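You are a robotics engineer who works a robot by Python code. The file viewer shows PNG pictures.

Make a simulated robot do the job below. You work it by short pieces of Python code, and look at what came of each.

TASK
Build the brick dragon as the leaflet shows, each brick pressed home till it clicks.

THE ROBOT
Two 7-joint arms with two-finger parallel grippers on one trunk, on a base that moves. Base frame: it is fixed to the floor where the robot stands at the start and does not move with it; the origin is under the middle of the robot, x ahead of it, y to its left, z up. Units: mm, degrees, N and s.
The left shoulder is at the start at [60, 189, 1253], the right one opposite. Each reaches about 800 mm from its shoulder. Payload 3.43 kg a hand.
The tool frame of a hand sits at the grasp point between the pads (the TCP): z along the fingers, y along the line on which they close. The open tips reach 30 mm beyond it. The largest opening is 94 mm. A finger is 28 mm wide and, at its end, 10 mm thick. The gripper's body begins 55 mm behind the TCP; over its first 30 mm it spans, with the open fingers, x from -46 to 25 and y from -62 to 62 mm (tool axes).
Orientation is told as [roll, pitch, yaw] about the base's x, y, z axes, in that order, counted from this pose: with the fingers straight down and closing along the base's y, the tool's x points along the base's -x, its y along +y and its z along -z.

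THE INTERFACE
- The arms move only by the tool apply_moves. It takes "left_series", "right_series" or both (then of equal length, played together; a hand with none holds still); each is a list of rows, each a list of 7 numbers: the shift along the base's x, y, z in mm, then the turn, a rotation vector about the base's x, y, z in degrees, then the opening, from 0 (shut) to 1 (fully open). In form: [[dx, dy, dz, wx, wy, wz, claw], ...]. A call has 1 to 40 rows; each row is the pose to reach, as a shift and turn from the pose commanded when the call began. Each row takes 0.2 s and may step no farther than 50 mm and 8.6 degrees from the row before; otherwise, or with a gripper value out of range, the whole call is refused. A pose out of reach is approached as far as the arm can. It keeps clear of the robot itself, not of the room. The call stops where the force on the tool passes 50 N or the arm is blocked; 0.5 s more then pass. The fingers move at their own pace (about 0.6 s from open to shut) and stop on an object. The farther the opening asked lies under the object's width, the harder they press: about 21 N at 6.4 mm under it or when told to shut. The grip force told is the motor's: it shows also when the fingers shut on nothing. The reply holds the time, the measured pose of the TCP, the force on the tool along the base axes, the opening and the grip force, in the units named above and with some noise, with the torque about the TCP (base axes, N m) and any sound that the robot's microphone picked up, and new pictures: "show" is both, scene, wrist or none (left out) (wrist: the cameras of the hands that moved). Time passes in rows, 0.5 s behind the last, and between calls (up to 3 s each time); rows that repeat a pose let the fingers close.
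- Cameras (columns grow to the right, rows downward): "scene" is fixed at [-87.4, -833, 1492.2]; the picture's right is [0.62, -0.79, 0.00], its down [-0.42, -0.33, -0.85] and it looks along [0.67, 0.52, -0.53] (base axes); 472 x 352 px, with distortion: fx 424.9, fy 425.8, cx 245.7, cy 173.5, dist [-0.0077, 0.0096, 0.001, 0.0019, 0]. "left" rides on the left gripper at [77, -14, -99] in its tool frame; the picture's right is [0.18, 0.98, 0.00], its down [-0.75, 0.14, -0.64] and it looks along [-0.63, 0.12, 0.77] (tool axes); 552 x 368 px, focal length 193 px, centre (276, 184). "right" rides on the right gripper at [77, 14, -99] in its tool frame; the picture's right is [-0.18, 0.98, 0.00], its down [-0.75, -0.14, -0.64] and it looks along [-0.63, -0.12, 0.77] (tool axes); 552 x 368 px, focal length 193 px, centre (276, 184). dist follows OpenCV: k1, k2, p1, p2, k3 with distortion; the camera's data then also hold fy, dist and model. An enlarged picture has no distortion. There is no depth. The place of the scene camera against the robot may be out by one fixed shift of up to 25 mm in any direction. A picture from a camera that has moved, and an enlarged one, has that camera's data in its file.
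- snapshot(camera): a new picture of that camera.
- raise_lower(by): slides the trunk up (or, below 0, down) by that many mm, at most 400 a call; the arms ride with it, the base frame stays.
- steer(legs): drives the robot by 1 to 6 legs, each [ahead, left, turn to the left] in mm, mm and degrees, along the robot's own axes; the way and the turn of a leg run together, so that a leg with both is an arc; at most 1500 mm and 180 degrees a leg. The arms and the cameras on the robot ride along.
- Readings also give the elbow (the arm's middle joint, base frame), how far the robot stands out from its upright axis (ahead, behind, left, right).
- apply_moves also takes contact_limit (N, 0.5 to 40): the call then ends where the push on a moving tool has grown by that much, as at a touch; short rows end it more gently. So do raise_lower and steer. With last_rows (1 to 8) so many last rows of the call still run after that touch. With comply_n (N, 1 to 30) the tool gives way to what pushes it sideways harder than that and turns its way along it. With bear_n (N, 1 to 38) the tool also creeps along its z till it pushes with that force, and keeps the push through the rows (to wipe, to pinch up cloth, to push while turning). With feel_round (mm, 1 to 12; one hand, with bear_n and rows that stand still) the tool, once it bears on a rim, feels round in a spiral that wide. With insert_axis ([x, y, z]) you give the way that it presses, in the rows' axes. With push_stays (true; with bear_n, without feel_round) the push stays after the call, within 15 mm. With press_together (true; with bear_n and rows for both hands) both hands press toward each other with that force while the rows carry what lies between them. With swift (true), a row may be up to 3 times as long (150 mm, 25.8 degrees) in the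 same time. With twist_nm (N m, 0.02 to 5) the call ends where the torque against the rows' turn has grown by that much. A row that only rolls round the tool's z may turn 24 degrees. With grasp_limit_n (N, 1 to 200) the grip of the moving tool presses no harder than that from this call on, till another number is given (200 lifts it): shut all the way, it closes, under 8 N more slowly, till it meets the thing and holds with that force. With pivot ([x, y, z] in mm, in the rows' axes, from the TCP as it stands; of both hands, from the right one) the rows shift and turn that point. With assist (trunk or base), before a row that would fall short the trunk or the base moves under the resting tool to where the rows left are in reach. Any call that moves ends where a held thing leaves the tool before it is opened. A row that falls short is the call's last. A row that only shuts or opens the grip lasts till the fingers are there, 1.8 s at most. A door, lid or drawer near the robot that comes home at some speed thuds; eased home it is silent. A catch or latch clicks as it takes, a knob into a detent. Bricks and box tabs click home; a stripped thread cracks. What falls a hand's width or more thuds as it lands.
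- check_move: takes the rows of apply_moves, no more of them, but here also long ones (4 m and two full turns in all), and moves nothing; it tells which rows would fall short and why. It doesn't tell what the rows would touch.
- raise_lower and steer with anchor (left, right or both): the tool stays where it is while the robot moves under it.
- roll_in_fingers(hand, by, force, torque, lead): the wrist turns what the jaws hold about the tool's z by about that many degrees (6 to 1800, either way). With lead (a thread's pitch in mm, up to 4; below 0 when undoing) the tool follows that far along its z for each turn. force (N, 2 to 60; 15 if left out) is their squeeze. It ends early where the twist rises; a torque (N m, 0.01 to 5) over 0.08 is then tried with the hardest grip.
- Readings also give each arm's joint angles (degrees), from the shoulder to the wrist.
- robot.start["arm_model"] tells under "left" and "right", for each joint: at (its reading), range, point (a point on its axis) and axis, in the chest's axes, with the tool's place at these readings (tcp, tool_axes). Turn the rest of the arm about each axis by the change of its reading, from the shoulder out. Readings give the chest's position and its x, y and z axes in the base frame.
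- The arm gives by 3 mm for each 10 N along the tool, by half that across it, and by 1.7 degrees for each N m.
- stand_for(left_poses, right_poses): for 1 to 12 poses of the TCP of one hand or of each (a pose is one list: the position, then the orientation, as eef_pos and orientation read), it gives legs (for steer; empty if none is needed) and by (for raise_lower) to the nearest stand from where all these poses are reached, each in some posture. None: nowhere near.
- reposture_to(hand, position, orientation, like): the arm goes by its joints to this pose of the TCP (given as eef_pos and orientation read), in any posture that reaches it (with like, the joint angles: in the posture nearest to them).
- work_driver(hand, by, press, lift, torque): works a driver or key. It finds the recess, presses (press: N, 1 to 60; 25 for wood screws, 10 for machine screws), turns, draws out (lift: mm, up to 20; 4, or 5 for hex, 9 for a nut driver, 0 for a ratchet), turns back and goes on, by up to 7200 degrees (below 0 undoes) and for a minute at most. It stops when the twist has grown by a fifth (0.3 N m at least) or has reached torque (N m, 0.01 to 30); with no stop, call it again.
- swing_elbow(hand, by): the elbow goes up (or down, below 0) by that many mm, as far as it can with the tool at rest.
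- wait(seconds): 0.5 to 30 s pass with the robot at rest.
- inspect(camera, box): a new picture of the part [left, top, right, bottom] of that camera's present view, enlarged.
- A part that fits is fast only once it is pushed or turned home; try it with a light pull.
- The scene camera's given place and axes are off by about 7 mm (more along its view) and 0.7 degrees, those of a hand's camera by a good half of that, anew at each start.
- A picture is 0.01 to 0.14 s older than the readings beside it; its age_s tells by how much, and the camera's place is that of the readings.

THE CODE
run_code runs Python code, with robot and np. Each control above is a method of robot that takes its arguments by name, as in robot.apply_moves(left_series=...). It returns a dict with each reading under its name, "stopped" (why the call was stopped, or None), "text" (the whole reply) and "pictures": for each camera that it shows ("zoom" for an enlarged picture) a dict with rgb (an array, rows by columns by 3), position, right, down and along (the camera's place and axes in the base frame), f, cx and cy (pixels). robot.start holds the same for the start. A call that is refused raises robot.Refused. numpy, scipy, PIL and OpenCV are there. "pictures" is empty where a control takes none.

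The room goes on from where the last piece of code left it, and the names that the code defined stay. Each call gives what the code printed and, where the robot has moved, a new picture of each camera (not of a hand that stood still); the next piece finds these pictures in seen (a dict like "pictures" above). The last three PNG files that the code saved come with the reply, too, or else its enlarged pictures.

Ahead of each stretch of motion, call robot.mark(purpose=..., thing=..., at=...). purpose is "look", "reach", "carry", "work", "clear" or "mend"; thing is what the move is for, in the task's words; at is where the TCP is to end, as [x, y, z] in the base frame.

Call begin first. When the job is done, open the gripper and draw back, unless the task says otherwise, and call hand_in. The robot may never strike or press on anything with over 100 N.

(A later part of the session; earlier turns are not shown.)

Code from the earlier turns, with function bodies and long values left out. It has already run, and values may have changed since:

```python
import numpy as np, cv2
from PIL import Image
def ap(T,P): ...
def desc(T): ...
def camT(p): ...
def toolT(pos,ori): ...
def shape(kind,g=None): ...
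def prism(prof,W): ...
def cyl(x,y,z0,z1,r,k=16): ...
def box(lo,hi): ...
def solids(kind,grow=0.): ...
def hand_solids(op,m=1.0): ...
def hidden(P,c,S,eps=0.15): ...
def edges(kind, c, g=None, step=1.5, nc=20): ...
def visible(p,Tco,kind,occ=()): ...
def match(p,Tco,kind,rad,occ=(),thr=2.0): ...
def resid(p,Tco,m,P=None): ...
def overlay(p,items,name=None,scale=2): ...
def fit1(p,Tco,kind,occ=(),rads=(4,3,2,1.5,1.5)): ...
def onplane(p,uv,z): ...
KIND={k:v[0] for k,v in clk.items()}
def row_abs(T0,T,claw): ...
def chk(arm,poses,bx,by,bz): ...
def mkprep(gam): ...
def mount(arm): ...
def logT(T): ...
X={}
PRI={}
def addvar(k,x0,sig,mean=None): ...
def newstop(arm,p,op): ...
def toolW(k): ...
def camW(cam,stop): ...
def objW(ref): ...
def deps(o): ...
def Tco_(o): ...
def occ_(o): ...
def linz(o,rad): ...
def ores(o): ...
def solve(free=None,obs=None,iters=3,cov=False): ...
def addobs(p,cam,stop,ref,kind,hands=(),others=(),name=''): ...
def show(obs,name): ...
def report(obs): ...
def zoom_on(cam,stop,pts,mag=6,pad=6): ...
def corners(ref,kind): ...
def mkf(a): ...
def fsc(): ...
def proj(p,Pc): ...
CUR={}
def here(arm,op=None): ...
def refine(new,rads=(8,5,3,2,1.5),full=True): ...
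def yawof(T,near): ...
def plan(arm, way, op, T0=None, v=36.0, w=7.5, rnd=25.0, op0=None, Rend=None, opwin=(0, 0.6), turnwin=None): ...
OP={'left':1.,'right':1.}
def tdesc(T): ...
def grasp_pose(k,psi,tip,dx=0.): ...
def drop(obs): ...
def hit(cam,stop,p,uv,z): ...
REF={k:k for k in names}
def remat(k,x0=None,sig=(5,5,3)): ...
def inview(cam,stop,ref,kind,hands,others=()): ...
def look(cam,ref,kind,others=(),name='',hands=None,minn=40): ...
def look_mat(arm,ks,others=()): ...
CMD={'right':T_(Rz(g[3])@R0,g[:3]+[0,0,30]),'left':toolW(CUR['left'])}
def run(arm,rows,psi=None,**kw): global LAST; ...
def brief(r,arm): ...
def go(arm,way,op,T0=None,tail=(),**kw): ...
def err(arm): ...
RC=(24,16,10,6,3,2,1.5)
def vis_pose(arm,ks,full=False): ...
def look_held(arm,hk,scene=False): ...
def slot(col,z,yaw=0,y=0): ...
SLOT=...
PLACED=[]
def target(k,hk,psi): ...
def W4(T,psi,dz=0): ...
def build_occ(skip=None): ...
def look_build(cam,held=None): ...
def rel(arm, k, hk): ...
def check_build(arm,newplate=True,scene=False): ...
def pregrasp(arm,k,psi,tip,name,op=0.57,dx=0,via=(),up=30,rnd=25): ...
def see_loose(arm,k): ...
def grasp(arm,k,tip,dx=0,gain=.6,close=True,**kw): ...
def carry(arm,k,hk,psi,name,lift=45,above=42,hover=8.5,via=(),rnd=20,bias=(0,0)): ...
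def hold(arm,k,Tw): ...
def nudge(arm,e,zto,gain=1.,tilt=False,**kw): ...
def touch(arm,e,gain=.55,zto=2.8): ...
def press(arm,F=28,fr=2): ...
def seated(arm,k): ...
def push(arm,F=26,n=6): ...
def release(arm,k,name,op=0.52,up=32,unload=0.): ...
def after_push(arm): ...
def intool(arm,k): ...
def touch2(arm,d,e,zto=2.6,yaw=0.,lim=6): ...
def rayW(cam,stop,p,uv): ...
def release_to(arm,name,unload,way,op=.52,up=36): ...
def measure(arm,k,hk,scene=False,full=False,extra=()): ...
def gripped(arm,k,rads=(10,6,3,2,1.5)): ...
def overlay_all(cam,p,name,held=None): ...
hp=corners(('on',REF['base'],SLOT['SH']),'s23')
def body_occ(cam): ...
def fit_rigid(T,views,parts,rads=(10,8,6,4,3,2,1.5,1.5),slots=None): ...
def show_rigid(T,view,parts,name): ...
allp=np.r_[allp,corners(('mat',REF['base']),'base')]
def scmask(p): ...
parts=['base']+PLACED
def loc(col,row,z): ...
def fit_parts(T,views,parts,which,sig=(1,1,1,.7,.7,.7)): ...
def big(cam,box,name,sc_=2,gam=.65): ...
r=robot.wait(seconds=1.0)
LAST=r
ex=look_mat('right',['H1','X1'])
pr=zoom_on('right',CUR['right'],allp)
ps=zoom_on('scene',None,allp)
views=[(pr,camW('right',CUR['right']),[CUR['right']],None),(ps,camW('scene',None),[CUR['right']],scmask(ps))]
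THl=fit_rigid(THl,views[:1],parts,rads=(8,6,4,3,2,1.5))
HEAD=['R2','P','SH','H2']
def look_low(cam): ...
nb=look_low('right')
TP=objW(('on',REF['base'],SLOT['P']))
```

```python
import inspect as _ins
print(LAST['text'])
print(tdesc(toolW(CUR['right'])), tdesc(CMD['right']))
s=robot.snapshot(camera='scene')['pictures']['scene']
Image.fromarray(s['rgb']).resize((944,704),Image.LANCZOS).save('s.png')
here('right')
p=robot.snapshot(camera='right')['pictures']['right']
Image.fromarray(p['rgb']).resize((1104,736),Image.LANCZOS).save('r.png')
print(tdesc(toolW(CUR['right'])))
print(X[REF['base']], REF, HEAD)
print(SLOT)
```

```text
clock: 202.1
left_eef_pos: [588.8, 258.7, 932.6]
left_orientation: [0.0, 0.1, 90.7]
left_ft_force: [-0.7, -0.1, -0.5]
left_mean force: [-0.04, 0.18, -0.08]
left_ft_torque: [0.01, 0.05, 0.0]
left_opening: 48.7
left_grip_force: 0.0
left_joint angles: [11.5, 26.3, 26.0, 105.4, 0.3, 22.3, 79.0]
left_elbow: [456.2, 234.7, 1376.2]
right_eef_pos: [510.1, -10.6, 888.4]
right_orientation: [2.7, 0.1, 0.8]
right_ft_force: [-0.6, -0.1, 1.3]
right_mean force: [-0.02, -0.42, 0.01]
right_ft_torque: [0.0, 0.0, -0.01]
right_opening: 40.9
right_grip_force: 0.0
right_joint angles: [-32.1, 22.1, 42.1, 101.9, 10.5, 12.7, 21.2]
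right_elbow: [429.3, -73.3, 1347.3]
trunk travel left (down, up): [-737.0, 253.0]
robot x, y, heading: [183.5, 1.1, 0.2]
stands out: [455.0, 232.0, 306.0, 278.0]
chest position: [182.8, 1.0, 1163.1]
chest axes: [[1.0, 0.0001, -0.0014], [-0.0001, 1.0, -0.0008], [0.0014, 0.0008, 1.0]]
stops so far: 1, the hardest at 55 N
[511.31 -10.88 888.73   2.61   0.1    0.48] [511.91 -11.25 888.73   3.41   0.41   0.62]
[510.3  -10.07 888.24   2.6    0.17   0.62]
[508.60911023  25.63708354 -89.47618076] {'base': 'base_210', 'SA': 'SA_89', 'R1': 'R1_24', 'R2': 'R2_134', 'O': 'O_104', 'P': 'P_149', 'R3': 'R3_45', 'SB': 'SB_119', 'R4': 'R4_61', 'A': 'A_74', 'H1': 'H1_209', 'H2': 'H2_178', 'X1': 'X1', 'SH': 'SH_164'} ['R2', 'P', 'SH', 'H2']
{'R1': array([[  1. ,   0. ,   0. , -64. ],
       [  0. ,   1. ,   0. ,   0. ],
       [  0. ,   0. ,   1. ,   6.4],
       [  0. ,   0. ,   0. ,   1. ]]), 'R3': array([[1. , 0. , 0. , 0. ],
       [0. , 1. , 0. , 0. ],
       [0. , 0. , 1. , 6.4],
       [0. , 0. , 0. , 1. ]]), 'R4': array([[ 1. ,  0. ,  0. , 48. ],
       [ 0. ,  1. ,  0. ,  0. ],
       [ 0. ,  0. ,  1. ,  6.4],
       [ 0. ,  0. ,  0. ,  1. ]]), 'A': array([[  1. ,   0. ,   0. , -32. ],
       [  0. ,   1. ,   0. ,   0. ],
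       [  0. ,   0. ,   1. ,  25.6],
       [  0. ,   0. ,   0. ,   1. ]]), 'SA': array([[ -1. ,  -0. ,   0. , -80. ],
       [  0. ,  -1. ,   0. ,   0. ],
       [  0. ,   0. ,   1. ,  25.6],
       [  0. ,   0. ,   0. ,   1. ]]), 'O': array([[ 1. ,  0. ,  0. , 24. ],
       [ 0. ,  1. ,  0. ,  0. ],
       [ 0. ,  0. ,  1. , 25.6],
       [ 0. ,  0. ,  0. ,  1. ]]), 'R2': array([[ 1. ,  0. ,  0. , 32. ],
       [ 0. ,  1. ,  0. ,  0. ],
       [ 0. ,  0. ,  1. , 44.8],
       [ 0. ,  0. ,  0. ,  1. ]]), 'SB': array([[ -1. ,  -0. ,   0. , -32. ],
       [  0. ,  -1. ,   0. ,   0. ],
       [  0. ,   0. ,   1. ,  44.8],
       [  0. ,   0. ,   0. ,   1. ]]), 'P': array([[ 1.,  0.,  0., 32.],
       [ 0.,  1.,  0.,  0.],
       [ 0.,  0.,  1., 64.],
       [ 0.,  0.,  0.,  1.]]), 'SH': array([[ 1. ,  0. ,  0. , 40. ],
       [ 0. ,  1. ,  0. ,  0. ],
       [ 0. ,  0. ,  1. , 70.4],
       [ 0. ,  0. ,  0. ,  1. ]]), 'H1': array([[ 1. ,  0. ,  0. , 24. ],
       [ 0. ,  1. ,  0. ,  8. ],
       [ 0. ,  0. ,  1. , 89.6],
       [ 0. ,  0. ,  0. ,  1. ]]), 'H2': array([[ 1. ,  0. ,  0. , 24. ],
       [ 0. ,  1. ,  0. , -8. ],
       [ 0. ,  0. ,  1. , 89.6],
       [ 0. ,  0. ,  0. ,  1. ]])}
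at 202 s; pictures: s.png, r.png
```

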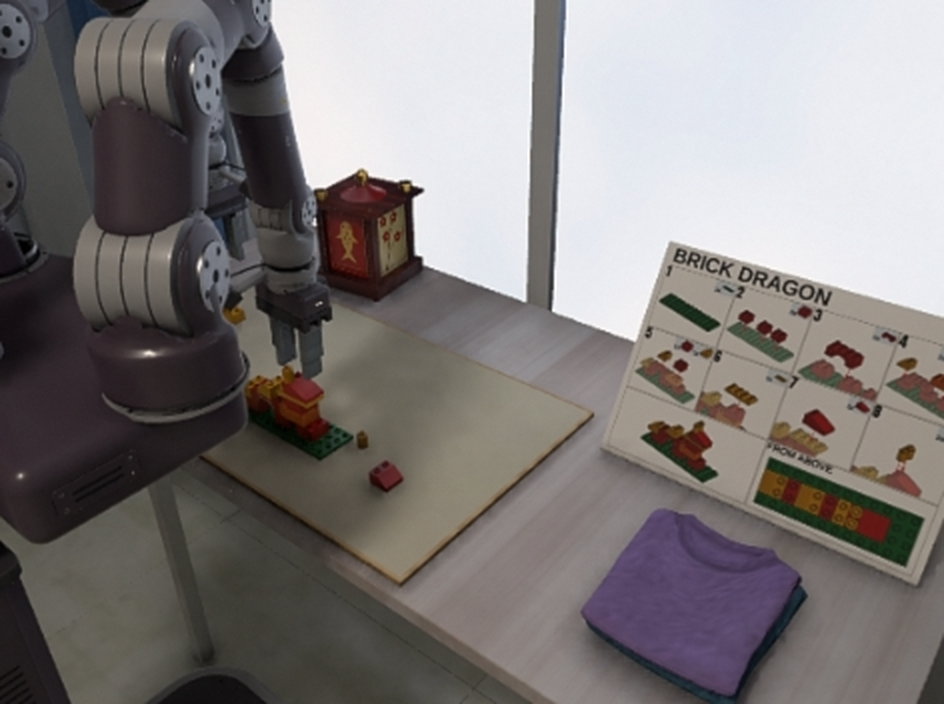

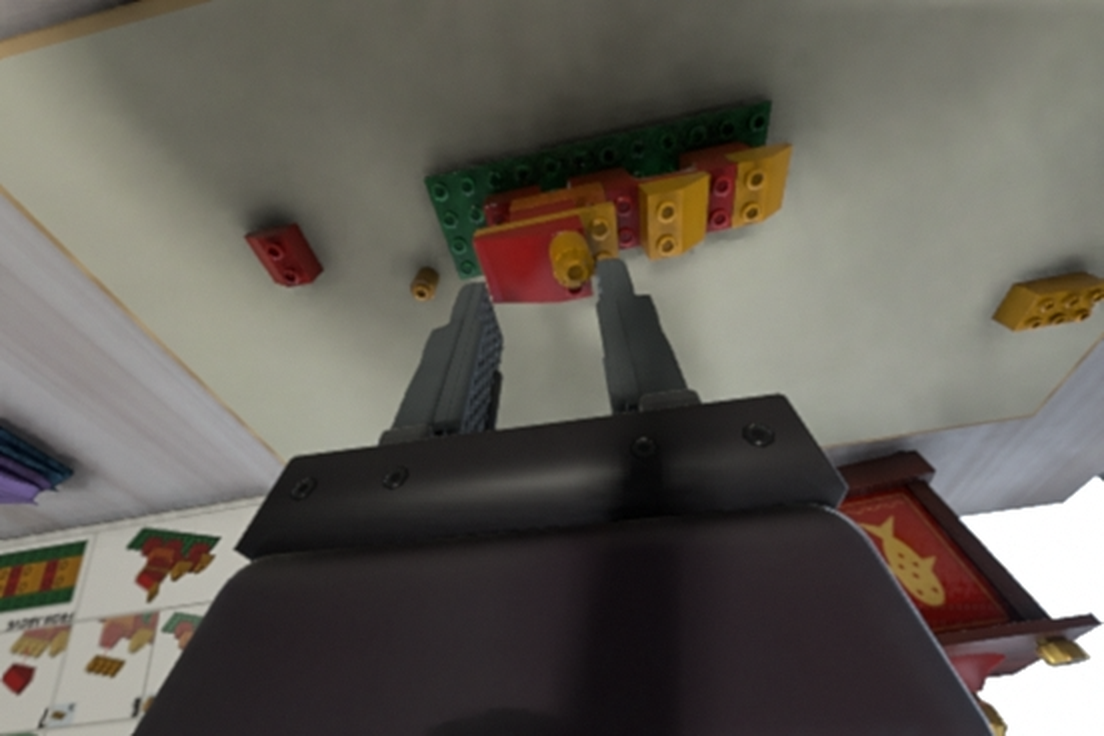

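```python
z=big('scene',[118,175,188,235],'b1.png',2)
z=big('right',[220,70,330,160],'b2.png',2)
z=big('scene',[330,115,472,295],'b3.png',2,gam=.8)
```

```text
at 202 s; pictures: b1.png, b2.png, b3.png
```

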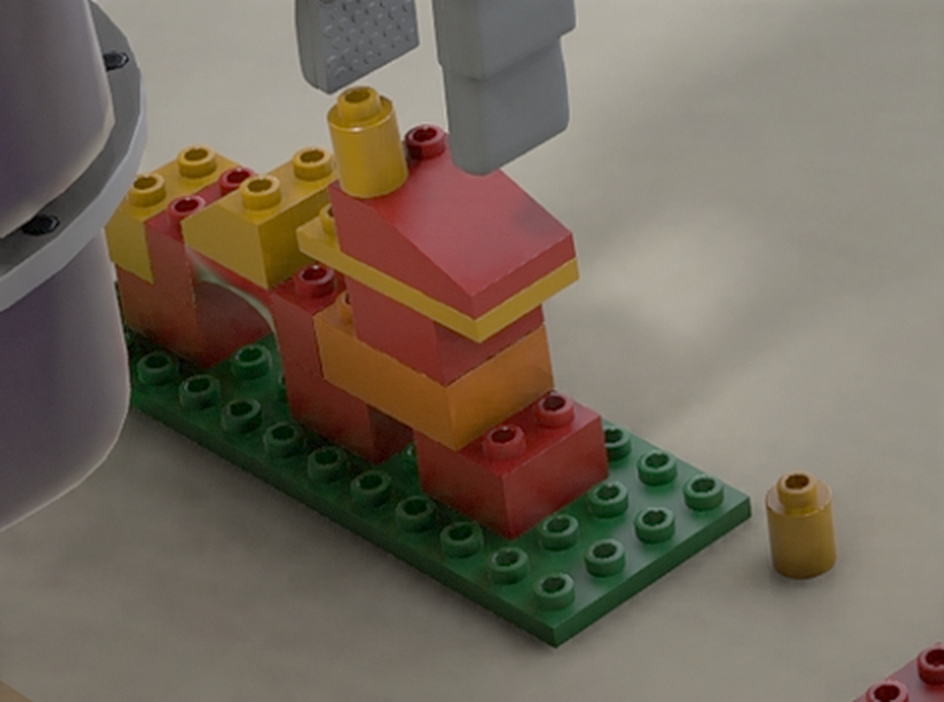

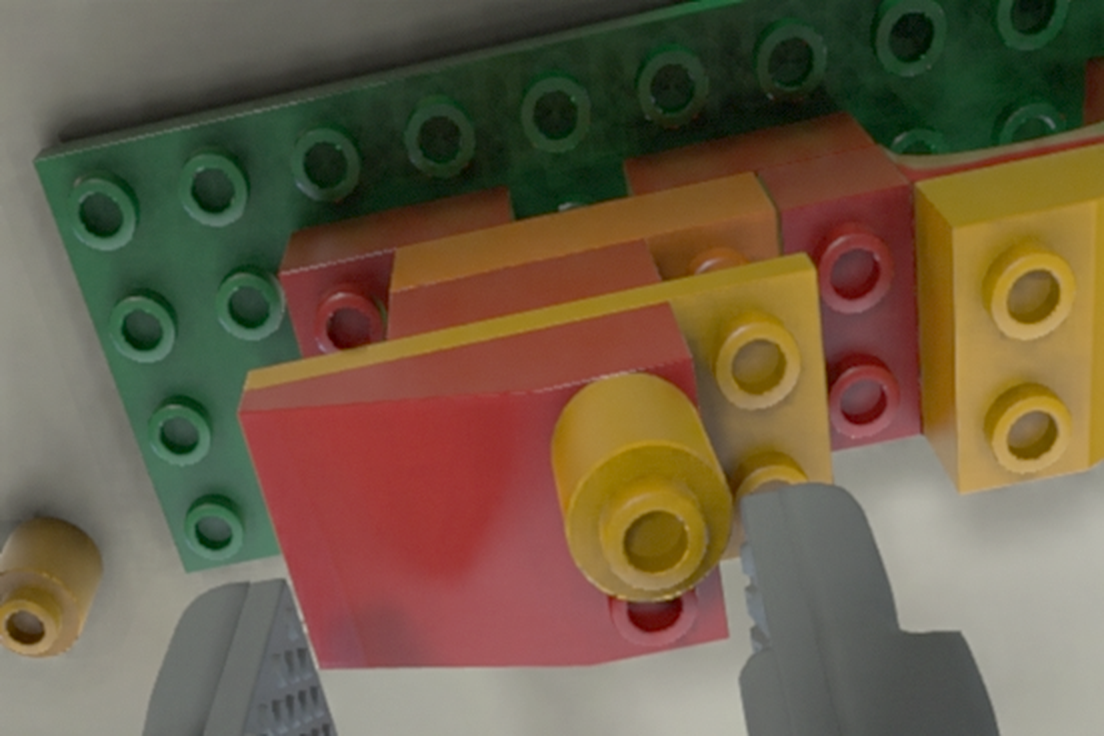

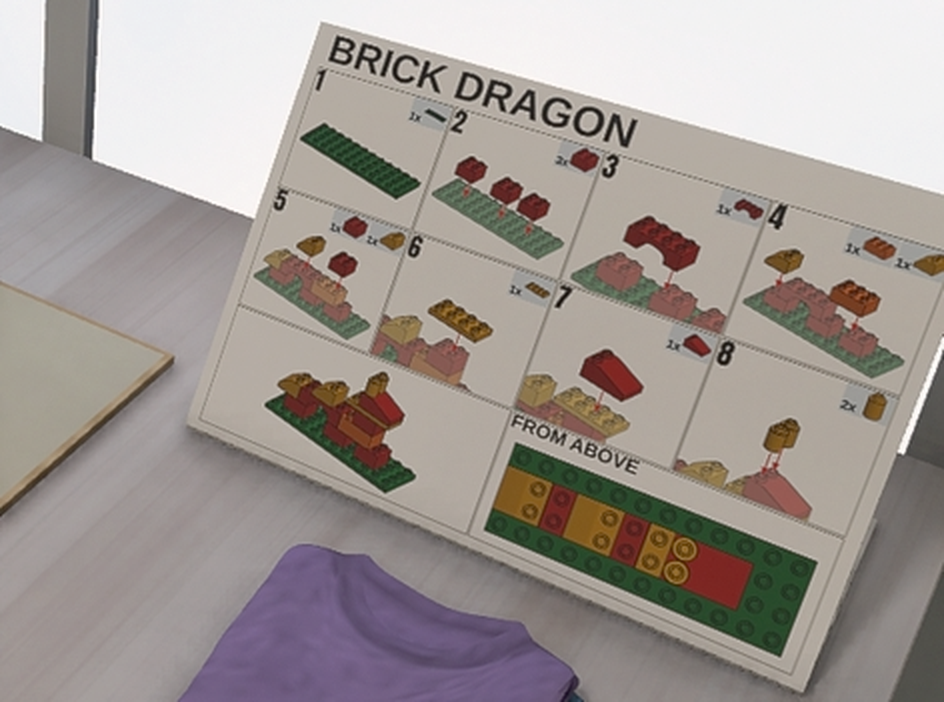

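```python
ob=look_low('right')+look_mat('right',['X1','H1'])
refine(ob,rads=RC,full=False)
print(tdesc(toolW(CUR['right'])), X[REF['base']].round(2), X[REF['H1']].round(2))
CMD['right']=toolW(CUR['right']).copy()
TP=objW(('on',REF['base'],SLOT['P']));print(TP.round(2))
g=np.array([TP[0,3]-0.5,TP[1,3],841.5,0.5])
rows,psi=plan('right',[[g[0],g[1],888.0,0.5],g],0.76,T0=CMD['right'],v=14,op0=0.76,rnd=3)
for q in rows: print(np.round(q,2))
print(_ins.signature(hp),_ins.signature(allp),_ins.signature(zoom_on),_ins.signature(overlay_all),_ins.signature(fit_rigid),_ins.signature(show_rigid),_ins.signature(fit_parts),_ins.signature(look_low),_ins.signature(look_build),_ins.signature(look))
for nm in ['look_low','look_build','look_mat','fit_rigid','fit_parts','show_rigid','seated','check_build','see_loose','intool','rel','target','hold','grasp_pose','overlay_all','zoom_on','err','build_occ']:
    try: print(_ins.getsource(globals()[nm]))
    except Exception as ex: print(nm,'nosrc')
```

```text
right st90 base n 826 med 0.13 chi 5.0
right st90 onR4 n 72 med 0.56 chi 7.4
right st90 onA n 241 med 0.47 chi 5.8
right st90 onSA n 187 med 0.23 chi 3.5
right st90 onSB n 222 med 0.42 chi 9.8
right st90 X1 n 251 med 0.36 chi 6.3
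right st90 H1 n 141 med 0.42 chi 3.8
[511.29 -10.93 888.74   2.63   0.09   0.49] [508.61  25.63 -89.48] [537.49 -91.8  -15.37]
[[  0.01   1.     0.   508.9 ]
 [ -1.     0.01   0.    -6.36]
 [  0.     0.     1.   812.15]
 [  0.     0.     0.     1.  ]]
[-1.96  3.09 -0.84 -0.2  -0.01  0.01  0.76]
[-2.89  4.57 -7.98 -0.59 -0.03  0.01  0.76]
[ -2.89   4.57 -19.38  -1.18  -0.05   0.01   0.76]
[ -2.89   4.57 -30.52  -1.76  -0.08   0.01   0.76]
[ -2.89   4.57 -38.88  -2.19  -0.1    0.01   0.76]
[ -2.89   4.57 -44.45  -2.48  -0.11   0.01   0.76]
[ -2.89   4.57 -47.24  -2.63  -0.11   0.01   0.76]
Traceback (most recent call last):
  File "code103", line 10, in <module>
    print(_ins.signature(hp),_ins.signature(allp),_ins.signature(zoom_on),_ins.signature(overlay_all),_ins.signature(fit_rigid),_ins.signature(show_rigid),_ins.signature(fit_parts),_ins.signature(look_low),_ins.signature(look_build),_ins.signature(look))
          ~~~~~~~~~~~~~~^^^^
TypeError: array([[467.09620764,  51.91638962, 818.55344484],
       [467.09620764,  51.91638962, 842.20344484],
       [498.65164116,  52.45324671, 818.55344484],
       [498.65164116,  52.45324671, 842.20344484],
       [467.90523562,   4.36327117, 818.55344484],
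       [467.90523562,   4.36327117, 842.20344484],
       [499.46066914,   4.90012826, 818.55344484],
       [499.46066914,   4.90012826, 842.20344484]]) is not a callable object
at 202 s; pictures: 907_zoom.png, 908_zoom.png, 909_zoom.png
```

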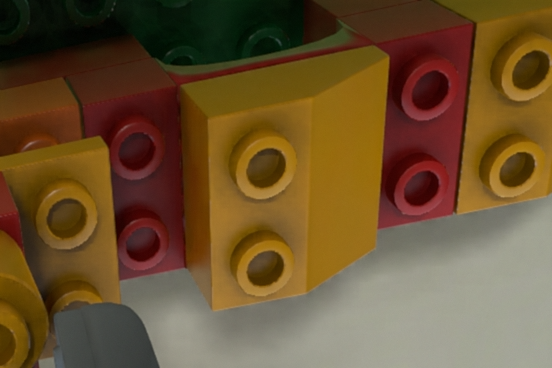

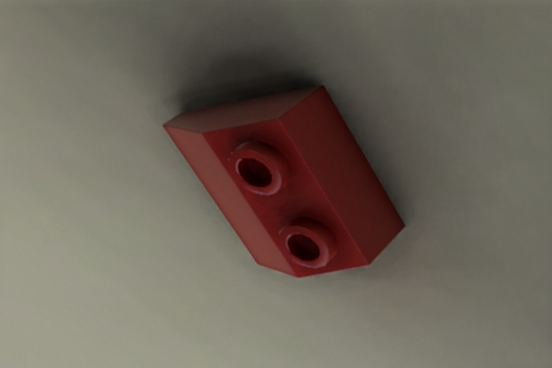

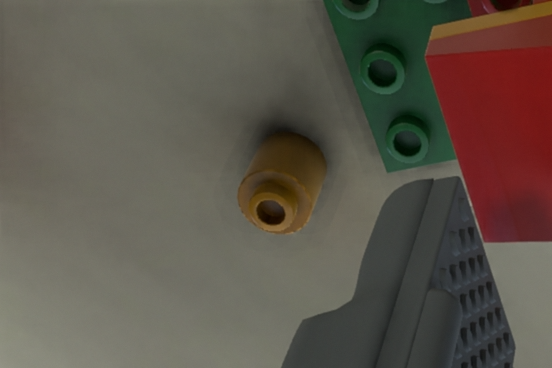

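```python
robot.mark(purpose='mend',thing="dragon's head: grip the yellow plate to press the neck home again",at=[float(g[0]),float(g[1]),float(g[2])])
rows=[[float(x) for x in q] for q in rows]
print(robot.check_move(right_series=rows)['text'])
r=run('right',rows,psi,contact_limit=5)
here('right')
ob=look_low('right')+look_mat('right',['X1'])
refine(ob,rads=RC,full=False)
print(tdesc(toolW(CUR['right'])),err('right'), X[REF['base']].round(2))
z=big('scene',[118,165,188,225],'b1.png',2)
z=big('right',[180,60,400,220],'b2.png',2)
```

```text
every row is in reach
t 204.6 stopped None pos [506.2, -4.7, 842.0] [0.1, 0.1, 0.6] F [-1.1, 0.6, -0.4] M [0.01, -0.03, 0.0] open 71.9 grip 0.0
   >> stops so far: 1, the hardest at 55 N
right st91 base n 645 med 0.15 chi 3.3
right st91 onR4 n 83 med 0.48 chi 6.0
right st91 onA n 206 med 0.46 chi 5.2
right st91 onSA n 183 med 0.28 chi 5.0
right st91 onO n 63 med 0.78 chi 5.8
right st91 onSB n 65 med 0.58 chi 6.8
right st91 X1 n 248 med 0.49 chi 8.0
[507.52  -5.17 841.8    0.05   0.06   0.38] [-0.89  1.2   0.3   0.05  0.06 -0.12] [508.61  25.63 -89.47]
at 205 s; pictures: scene, right, b1.png, b2.png
```

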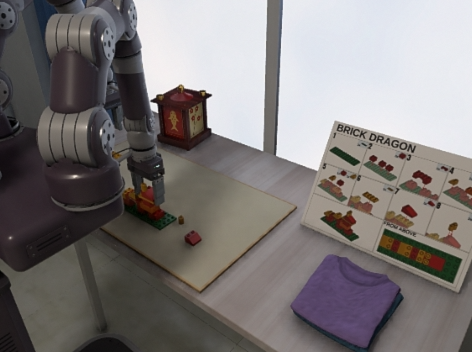

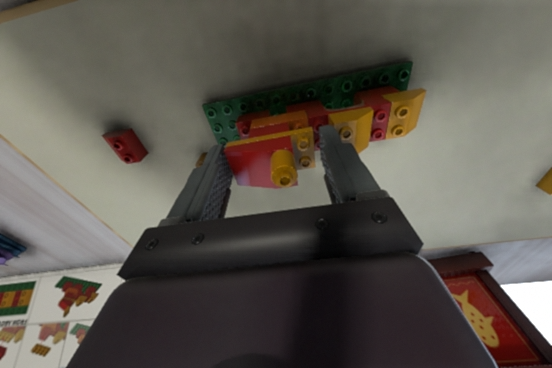

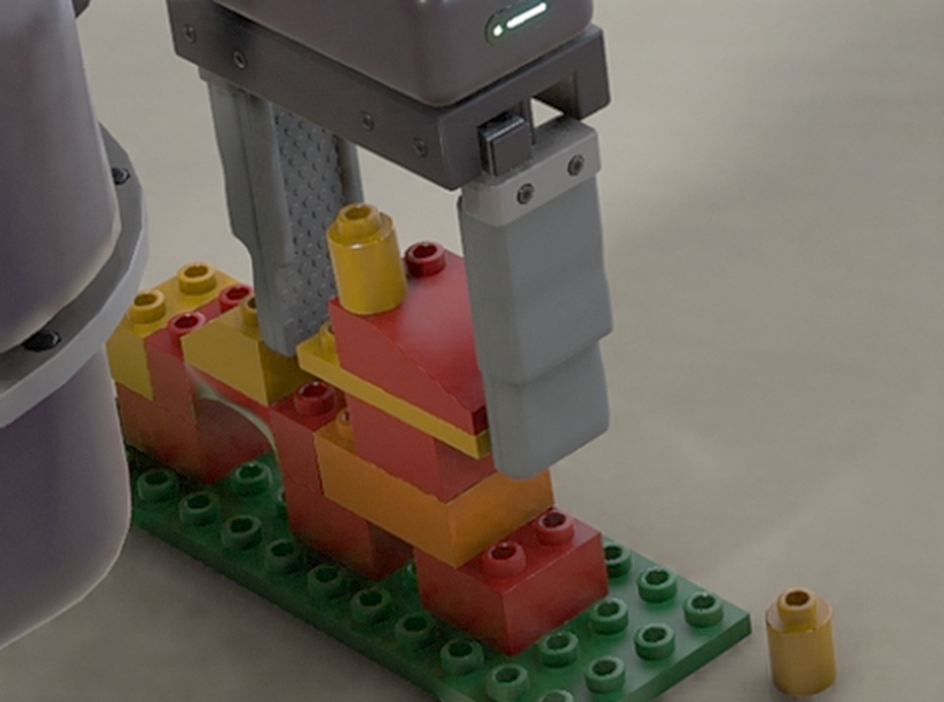

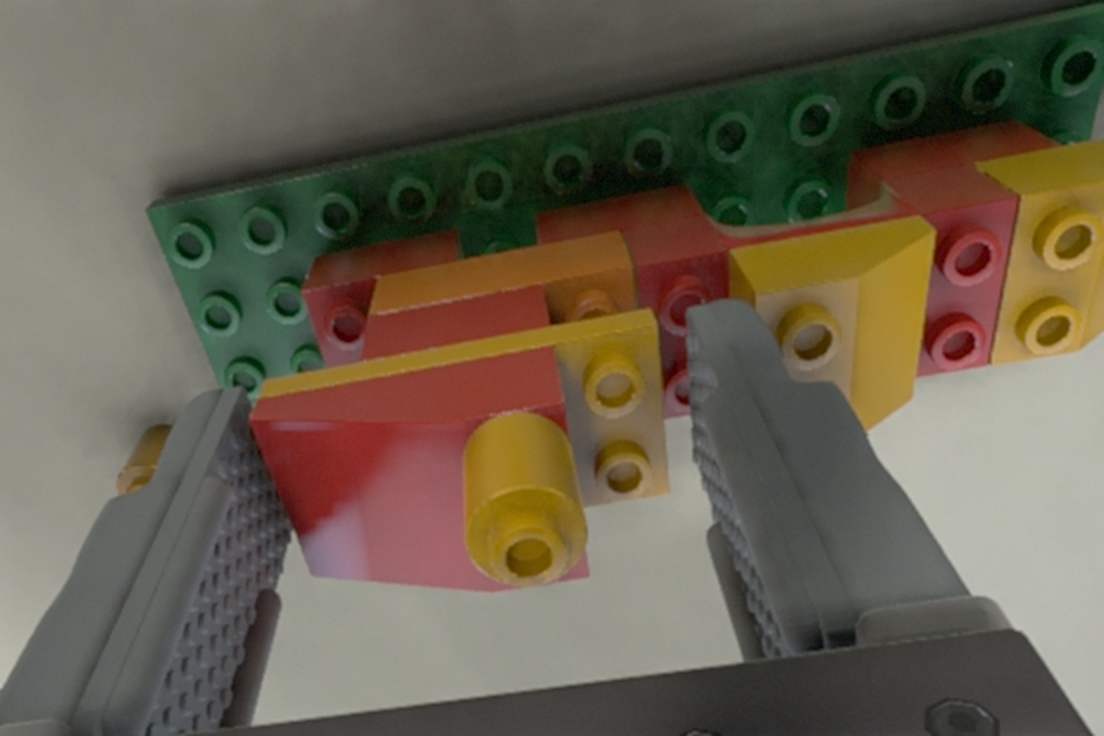

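```python
robot.mark(purpose='mend',thing="dragon's head: press the neck home again",at=[509.,-6.3,840.5])
r=run('right',[[1.0,-0.5,-1.2,0,0,0,OP['right']],[1.0,-0.5,-1.2,0,0,0,0.]])
here('right')
ob=look_low('right')+look_mat('right',['X1'])
refine(ob,rads=RC,full=False)
print(tdesc(toolW(CUR['right'])),err('right'), X[REF['base']].round(2))
z=big('scene',[118,175,178,225],'b1.png',2)
```

```text
t 205.6 stopped None pos [508.8, -6.2, 841.1] [-0.2, 0.1, 0.6] F [0.1, 0.0, 2.8] M [0.03, 0.04, 0.04] open 63.2 grip 21.1
   >> heard: pop, pop
   >> stops so far: 1, the hardest at 55 N
right st92 base n 717 med 0.17 chi 5.2
right st92 onR4 n 88 med 0.62 chi 9.0
right st92 onA n 175 med 0.53 chi 6.4
right st92 onSA n 183 med 0.22 chi 3.2
right st92 onO n 61 med 1.07 chi 8.9
right st92 onSB n 113 med 0.34 chi 7.3
right st92 X1 n 252 med 0.56 chi 8.9
[508.23  -5.78 840.62  -0.2    0.05   0.43] [-1.17  1.09  0.32 -0.2   0.05 -0.07] [508.62  25.63 -89.46]
at 206 s; pictures: scene, right, b1.png
```

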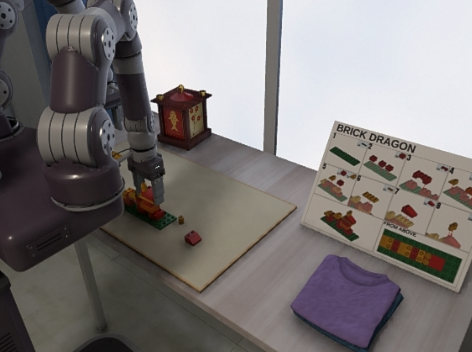

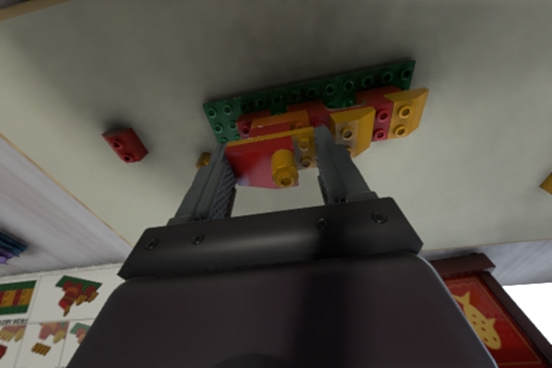

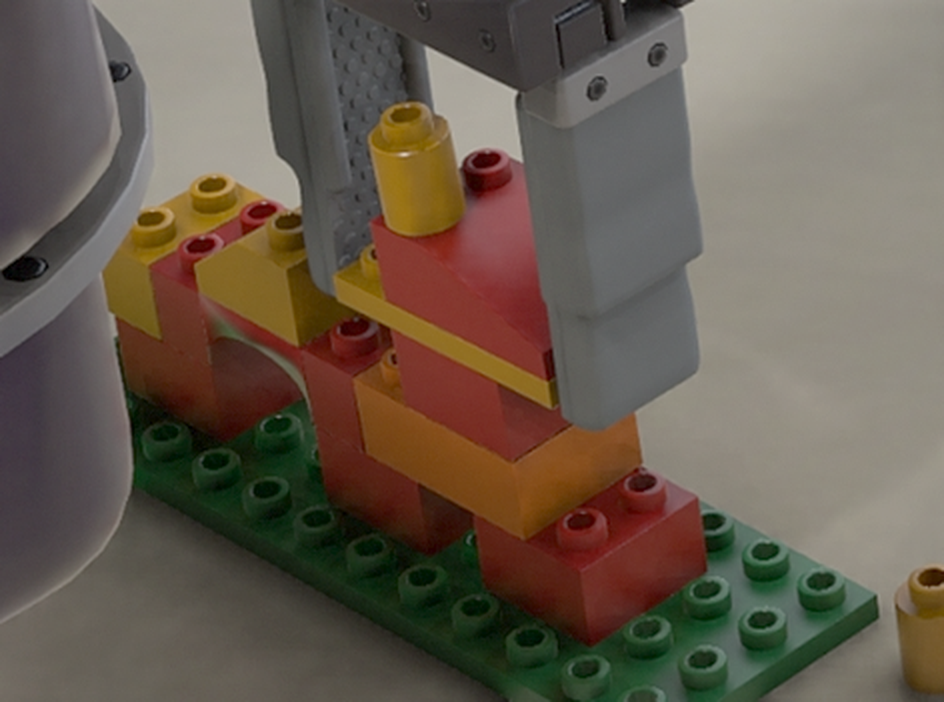

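```python
print(LAST['text'])
z1=big('scene',[128,188,170,220],'b1.png',2)
z2=big('right',[215,85,335,165],'b2.png',2)
z3=big('right',[310,70,430,150],'b3.png',2)
```

```text
clock: 205.6
left_eef_pos: [588.9, 258.8, 932.4]
left_orientation: [0.0, 0.1, 90.7]
left_ft_force: [-0.1, 0.7, -0.2]
left_ft_torque: [0.02, -0.02, -0.03]
left_opening: 48.7
left_grip_force: 0.0
left_joint angles: [11.5, 26.4, 26.0, 105.4, 0.3, 22.2, 79.0]
left_elbow: [459.2, 234.1, 1376.6]
right_eef_pos: [508.8, -6.2, 841.1]
right_orientation: [-0.2, 0.1, 0.6]
right_ft_force: [0.1, 0.0, 2.8]
right_ft_torque: [0.03, 0.04, 0.04]
right_opening: 63.2
right_grip_force: 21.1
right_joint angles: [-34.7, 32.3, 41.5, 97.5, -0.7, 8.8, 34.7]
right_elbow: [443.2, -44.7, 1308.5]
right joints allow a turn about the tool's z of: [140.0, -210.0]
trunk travel left (down, up): [-737.0, 253.0]
robot x, y, heading: [183.5, 1.1, 0.2]
stands out: [455.0, 232.0, 306.0, 279.0]
chest position: [182.8, 1.1, 1163.1]
chest axes: [[1.0, 0.0, -0.0014], [0.0, 1.0, -0.0008], [0.0014, 0.0008, 1.0]]
heard: pop, pop
stops so far: 1, the hardest at 55 N
at 206 s; pictures: b1.png, b2.png, b3.png
```

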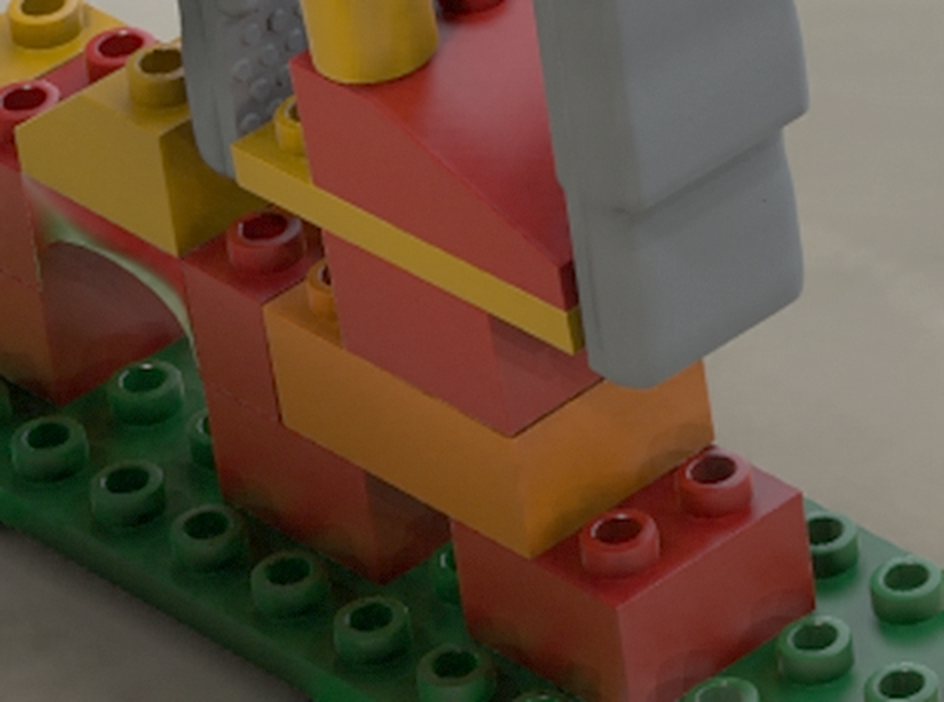

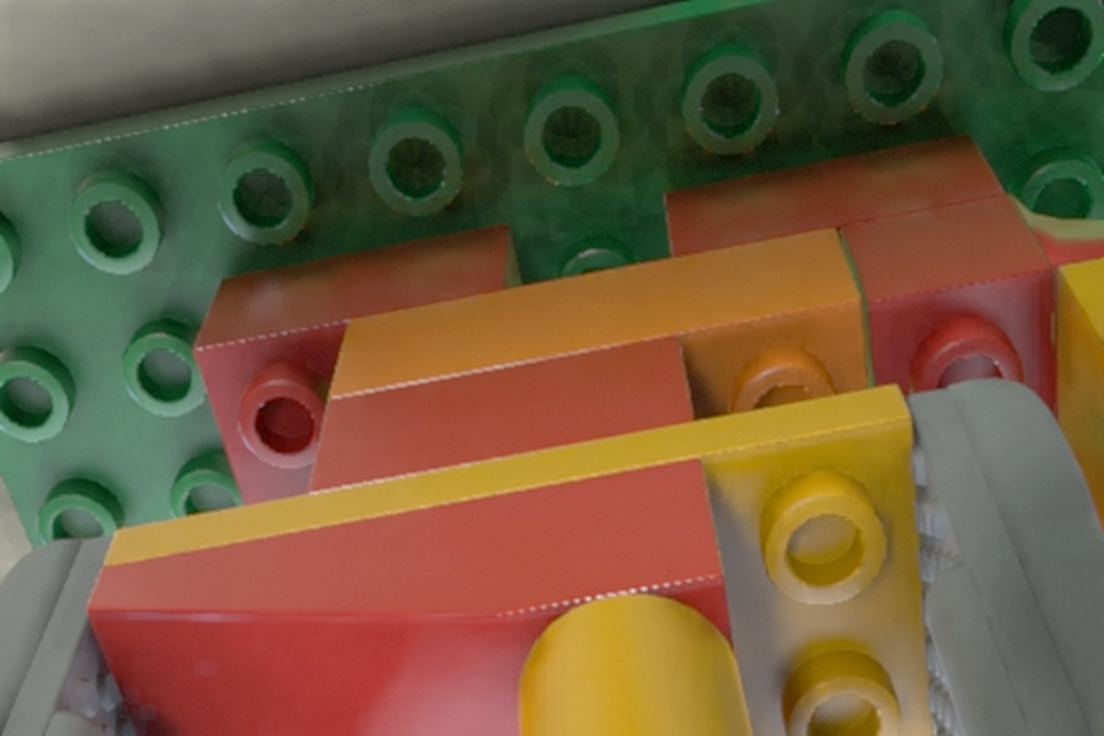

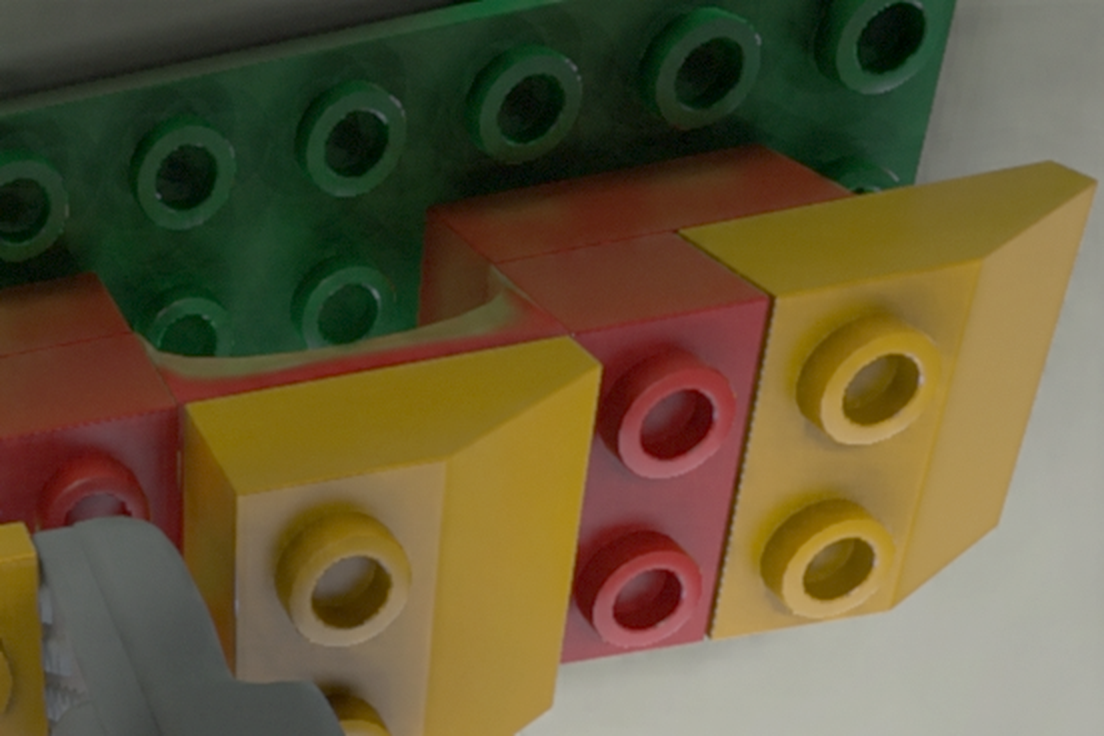

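```python
r=push('right',28,6)
here('right')
z1=big('scene',[128,188,170,220],'b1.png',2)
z2=big('right',[215,85,335,165],'b2.png',2)
```

```text
t 207.0 stopped None pos [508.3, -5.4, 838.5] [0.0, -0.3, 0.6] F [0.0, -3.1, 26.8] M [-0.02, 0.12, 0.02] open 63.0 grip 20.6
   >> left_mean force: [0.07, -0.04, -0.12]
   >> right_mean force: [-0.13, -2.92, 22.1]
   >> heard: click, click
   >> stops so far: 1, the hardest at 55 N
at 207 s; pictures: scene, b1.png, b2.png
```

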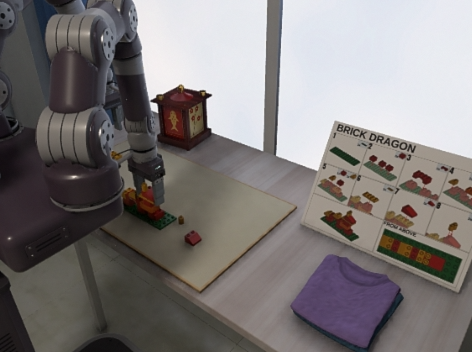

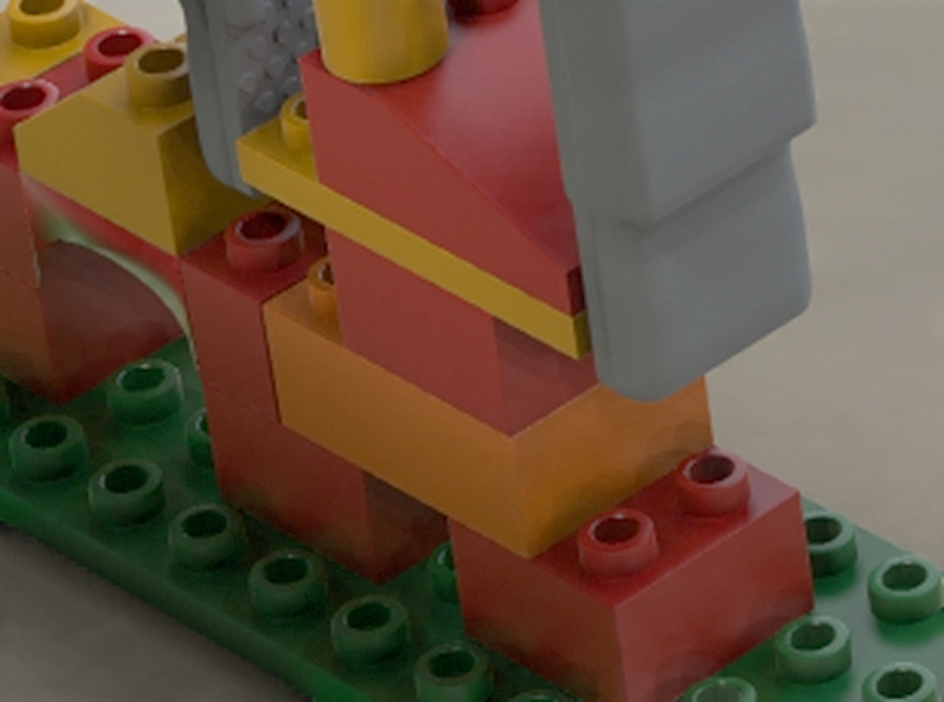

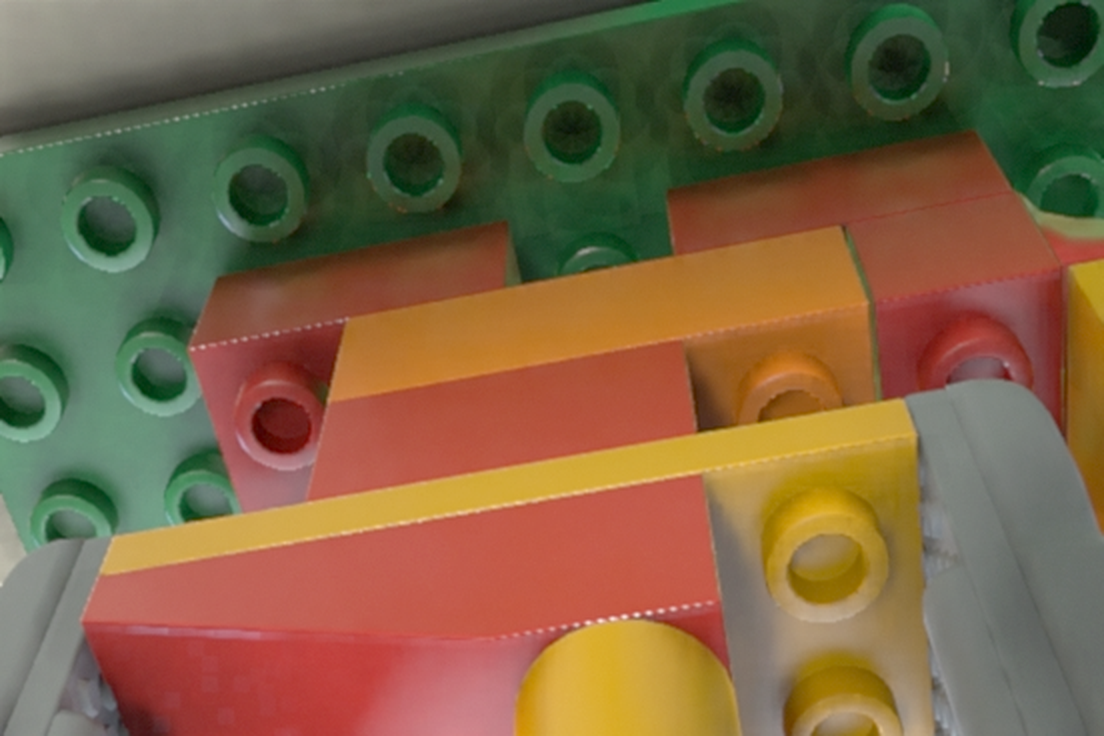

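```python
ob=look_low('right')+look_mat('right',['X1'])
refine(ob,rads=RC,full=False)
print(tdesc(toolW(CUR['right'])),err('right'), X[REF['base']].round(2))
z1=big('scene',[132,180,162,203],'b1.png',2,gam=.55)
z2=big('right',[222,115,322,190],'b2.png',2)
print([k for k in z2.keys()], z2['f'], z2['rgb'].shape)
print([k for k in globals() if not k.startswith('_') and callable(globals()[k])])
```

```text
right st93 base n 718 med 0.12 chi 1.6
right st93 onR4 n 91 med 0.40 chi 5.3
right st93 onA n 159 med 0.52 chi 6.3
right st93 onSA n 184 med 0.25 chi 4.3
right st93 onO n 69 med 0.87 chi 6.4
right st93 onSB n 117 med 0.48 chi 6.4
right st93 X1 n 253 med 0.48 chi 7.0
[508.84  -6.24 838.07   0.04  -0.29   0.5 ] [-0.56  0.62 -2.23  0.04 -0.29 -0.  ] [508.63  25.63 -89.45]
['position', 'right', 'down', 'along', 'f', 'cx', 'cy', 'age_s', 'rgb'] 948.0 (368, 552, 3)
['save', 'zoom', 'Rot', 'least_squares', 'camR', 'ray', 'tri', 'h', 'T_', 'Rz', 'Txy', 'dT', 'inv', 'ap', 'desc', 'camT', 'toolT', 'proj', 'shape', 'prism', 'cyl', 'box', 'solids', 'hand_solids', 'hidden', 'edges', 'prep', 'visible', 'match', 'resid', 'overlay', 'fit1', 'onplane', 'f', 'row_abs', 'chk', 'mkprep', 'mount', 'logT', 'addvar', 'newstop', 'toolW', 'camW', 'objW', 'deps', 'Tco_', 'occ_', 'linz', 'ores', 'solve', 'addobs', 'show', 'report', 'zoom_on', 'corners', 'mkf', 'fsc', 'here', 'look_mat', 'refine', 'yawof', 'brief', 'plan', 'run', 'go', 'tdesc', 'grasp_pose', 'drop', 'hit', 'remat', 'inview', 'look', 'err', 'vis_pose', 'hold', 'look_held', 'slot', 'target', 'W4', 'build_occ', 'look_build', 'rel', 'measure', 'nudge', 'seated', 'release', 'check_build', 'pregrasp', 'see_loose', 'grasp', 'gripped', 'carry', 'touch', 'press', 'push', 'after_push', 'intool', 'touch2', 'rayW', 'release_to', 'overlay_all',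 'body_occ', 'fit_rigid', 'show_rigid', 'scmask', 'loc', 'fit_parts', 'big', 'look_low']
at 207 s; pictures: b1.png, b2.png
```

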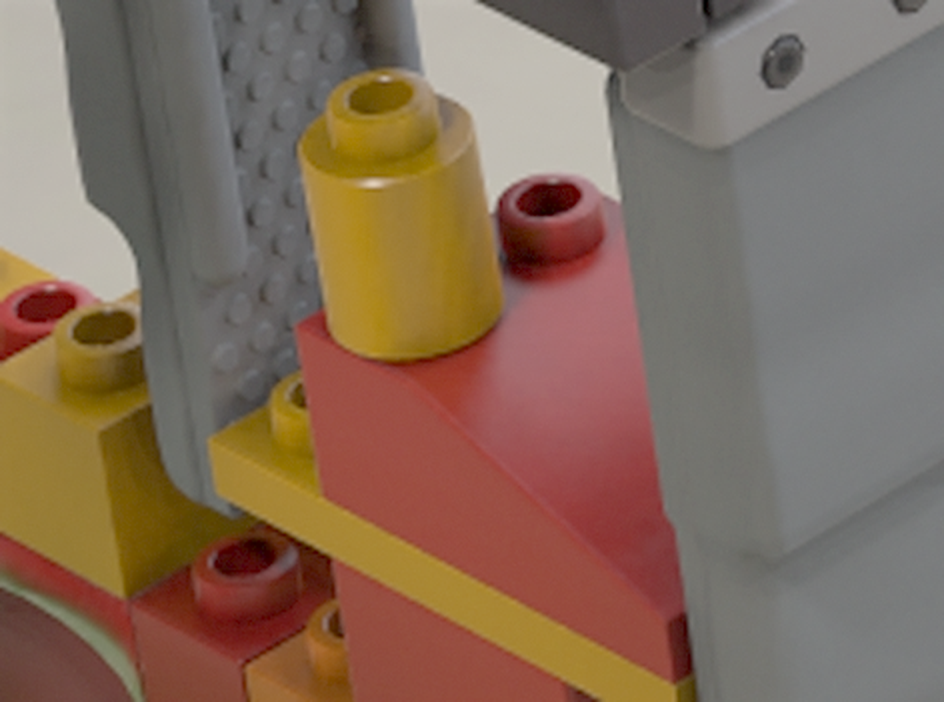

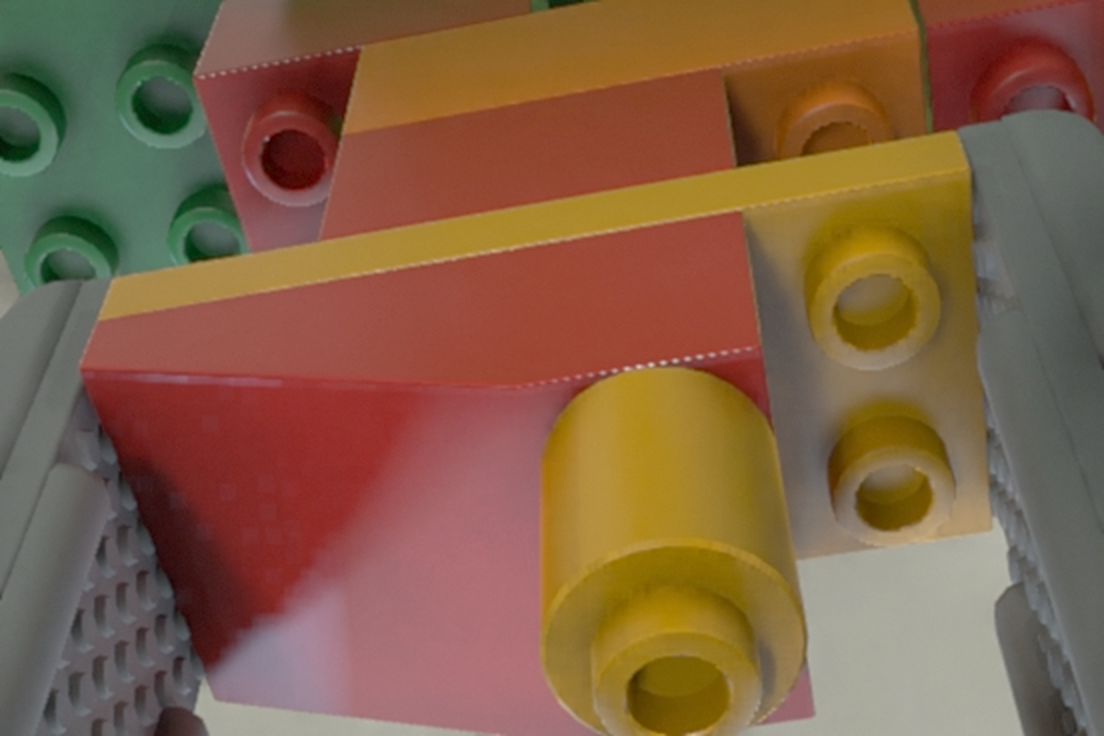

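```python
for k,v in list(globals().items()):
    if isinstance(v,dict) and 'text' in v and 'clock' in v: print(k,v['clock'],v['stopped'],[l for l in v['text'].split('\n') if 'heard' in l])
u=after_push('right');print(u,tdesc(CMD['right']))
robot.mark(purpose='mend',thing='dragon: light pull on the head to check that the joints hold',at=[509.,-6.3,843.])
r=run('right',[[0,0,float(z),0,0,0,0.] for z in (u*.55,u+.5,u+2.5,u+4.5,u+4.5,u+4.5)])
here('right')
z1=big('scene',[118,175,188,235],'b1.png',2)
z2=big('right',[190,50,440,200],'b2.png',2)
```

```text
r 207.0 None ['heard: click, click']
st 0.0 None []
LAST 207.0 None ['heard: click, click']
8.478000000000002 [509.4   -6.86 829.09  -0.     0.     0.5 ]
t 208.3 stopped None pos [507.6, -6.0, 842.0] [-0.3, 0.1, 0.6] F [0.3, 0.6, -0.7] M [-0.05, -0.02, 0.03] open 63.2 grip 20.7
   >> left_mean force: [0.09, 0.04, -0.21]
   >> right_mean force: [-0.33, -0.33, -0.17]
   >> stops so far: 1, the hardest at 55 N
at 208 s; pictures: scene, right, b1.png, b2.png
```

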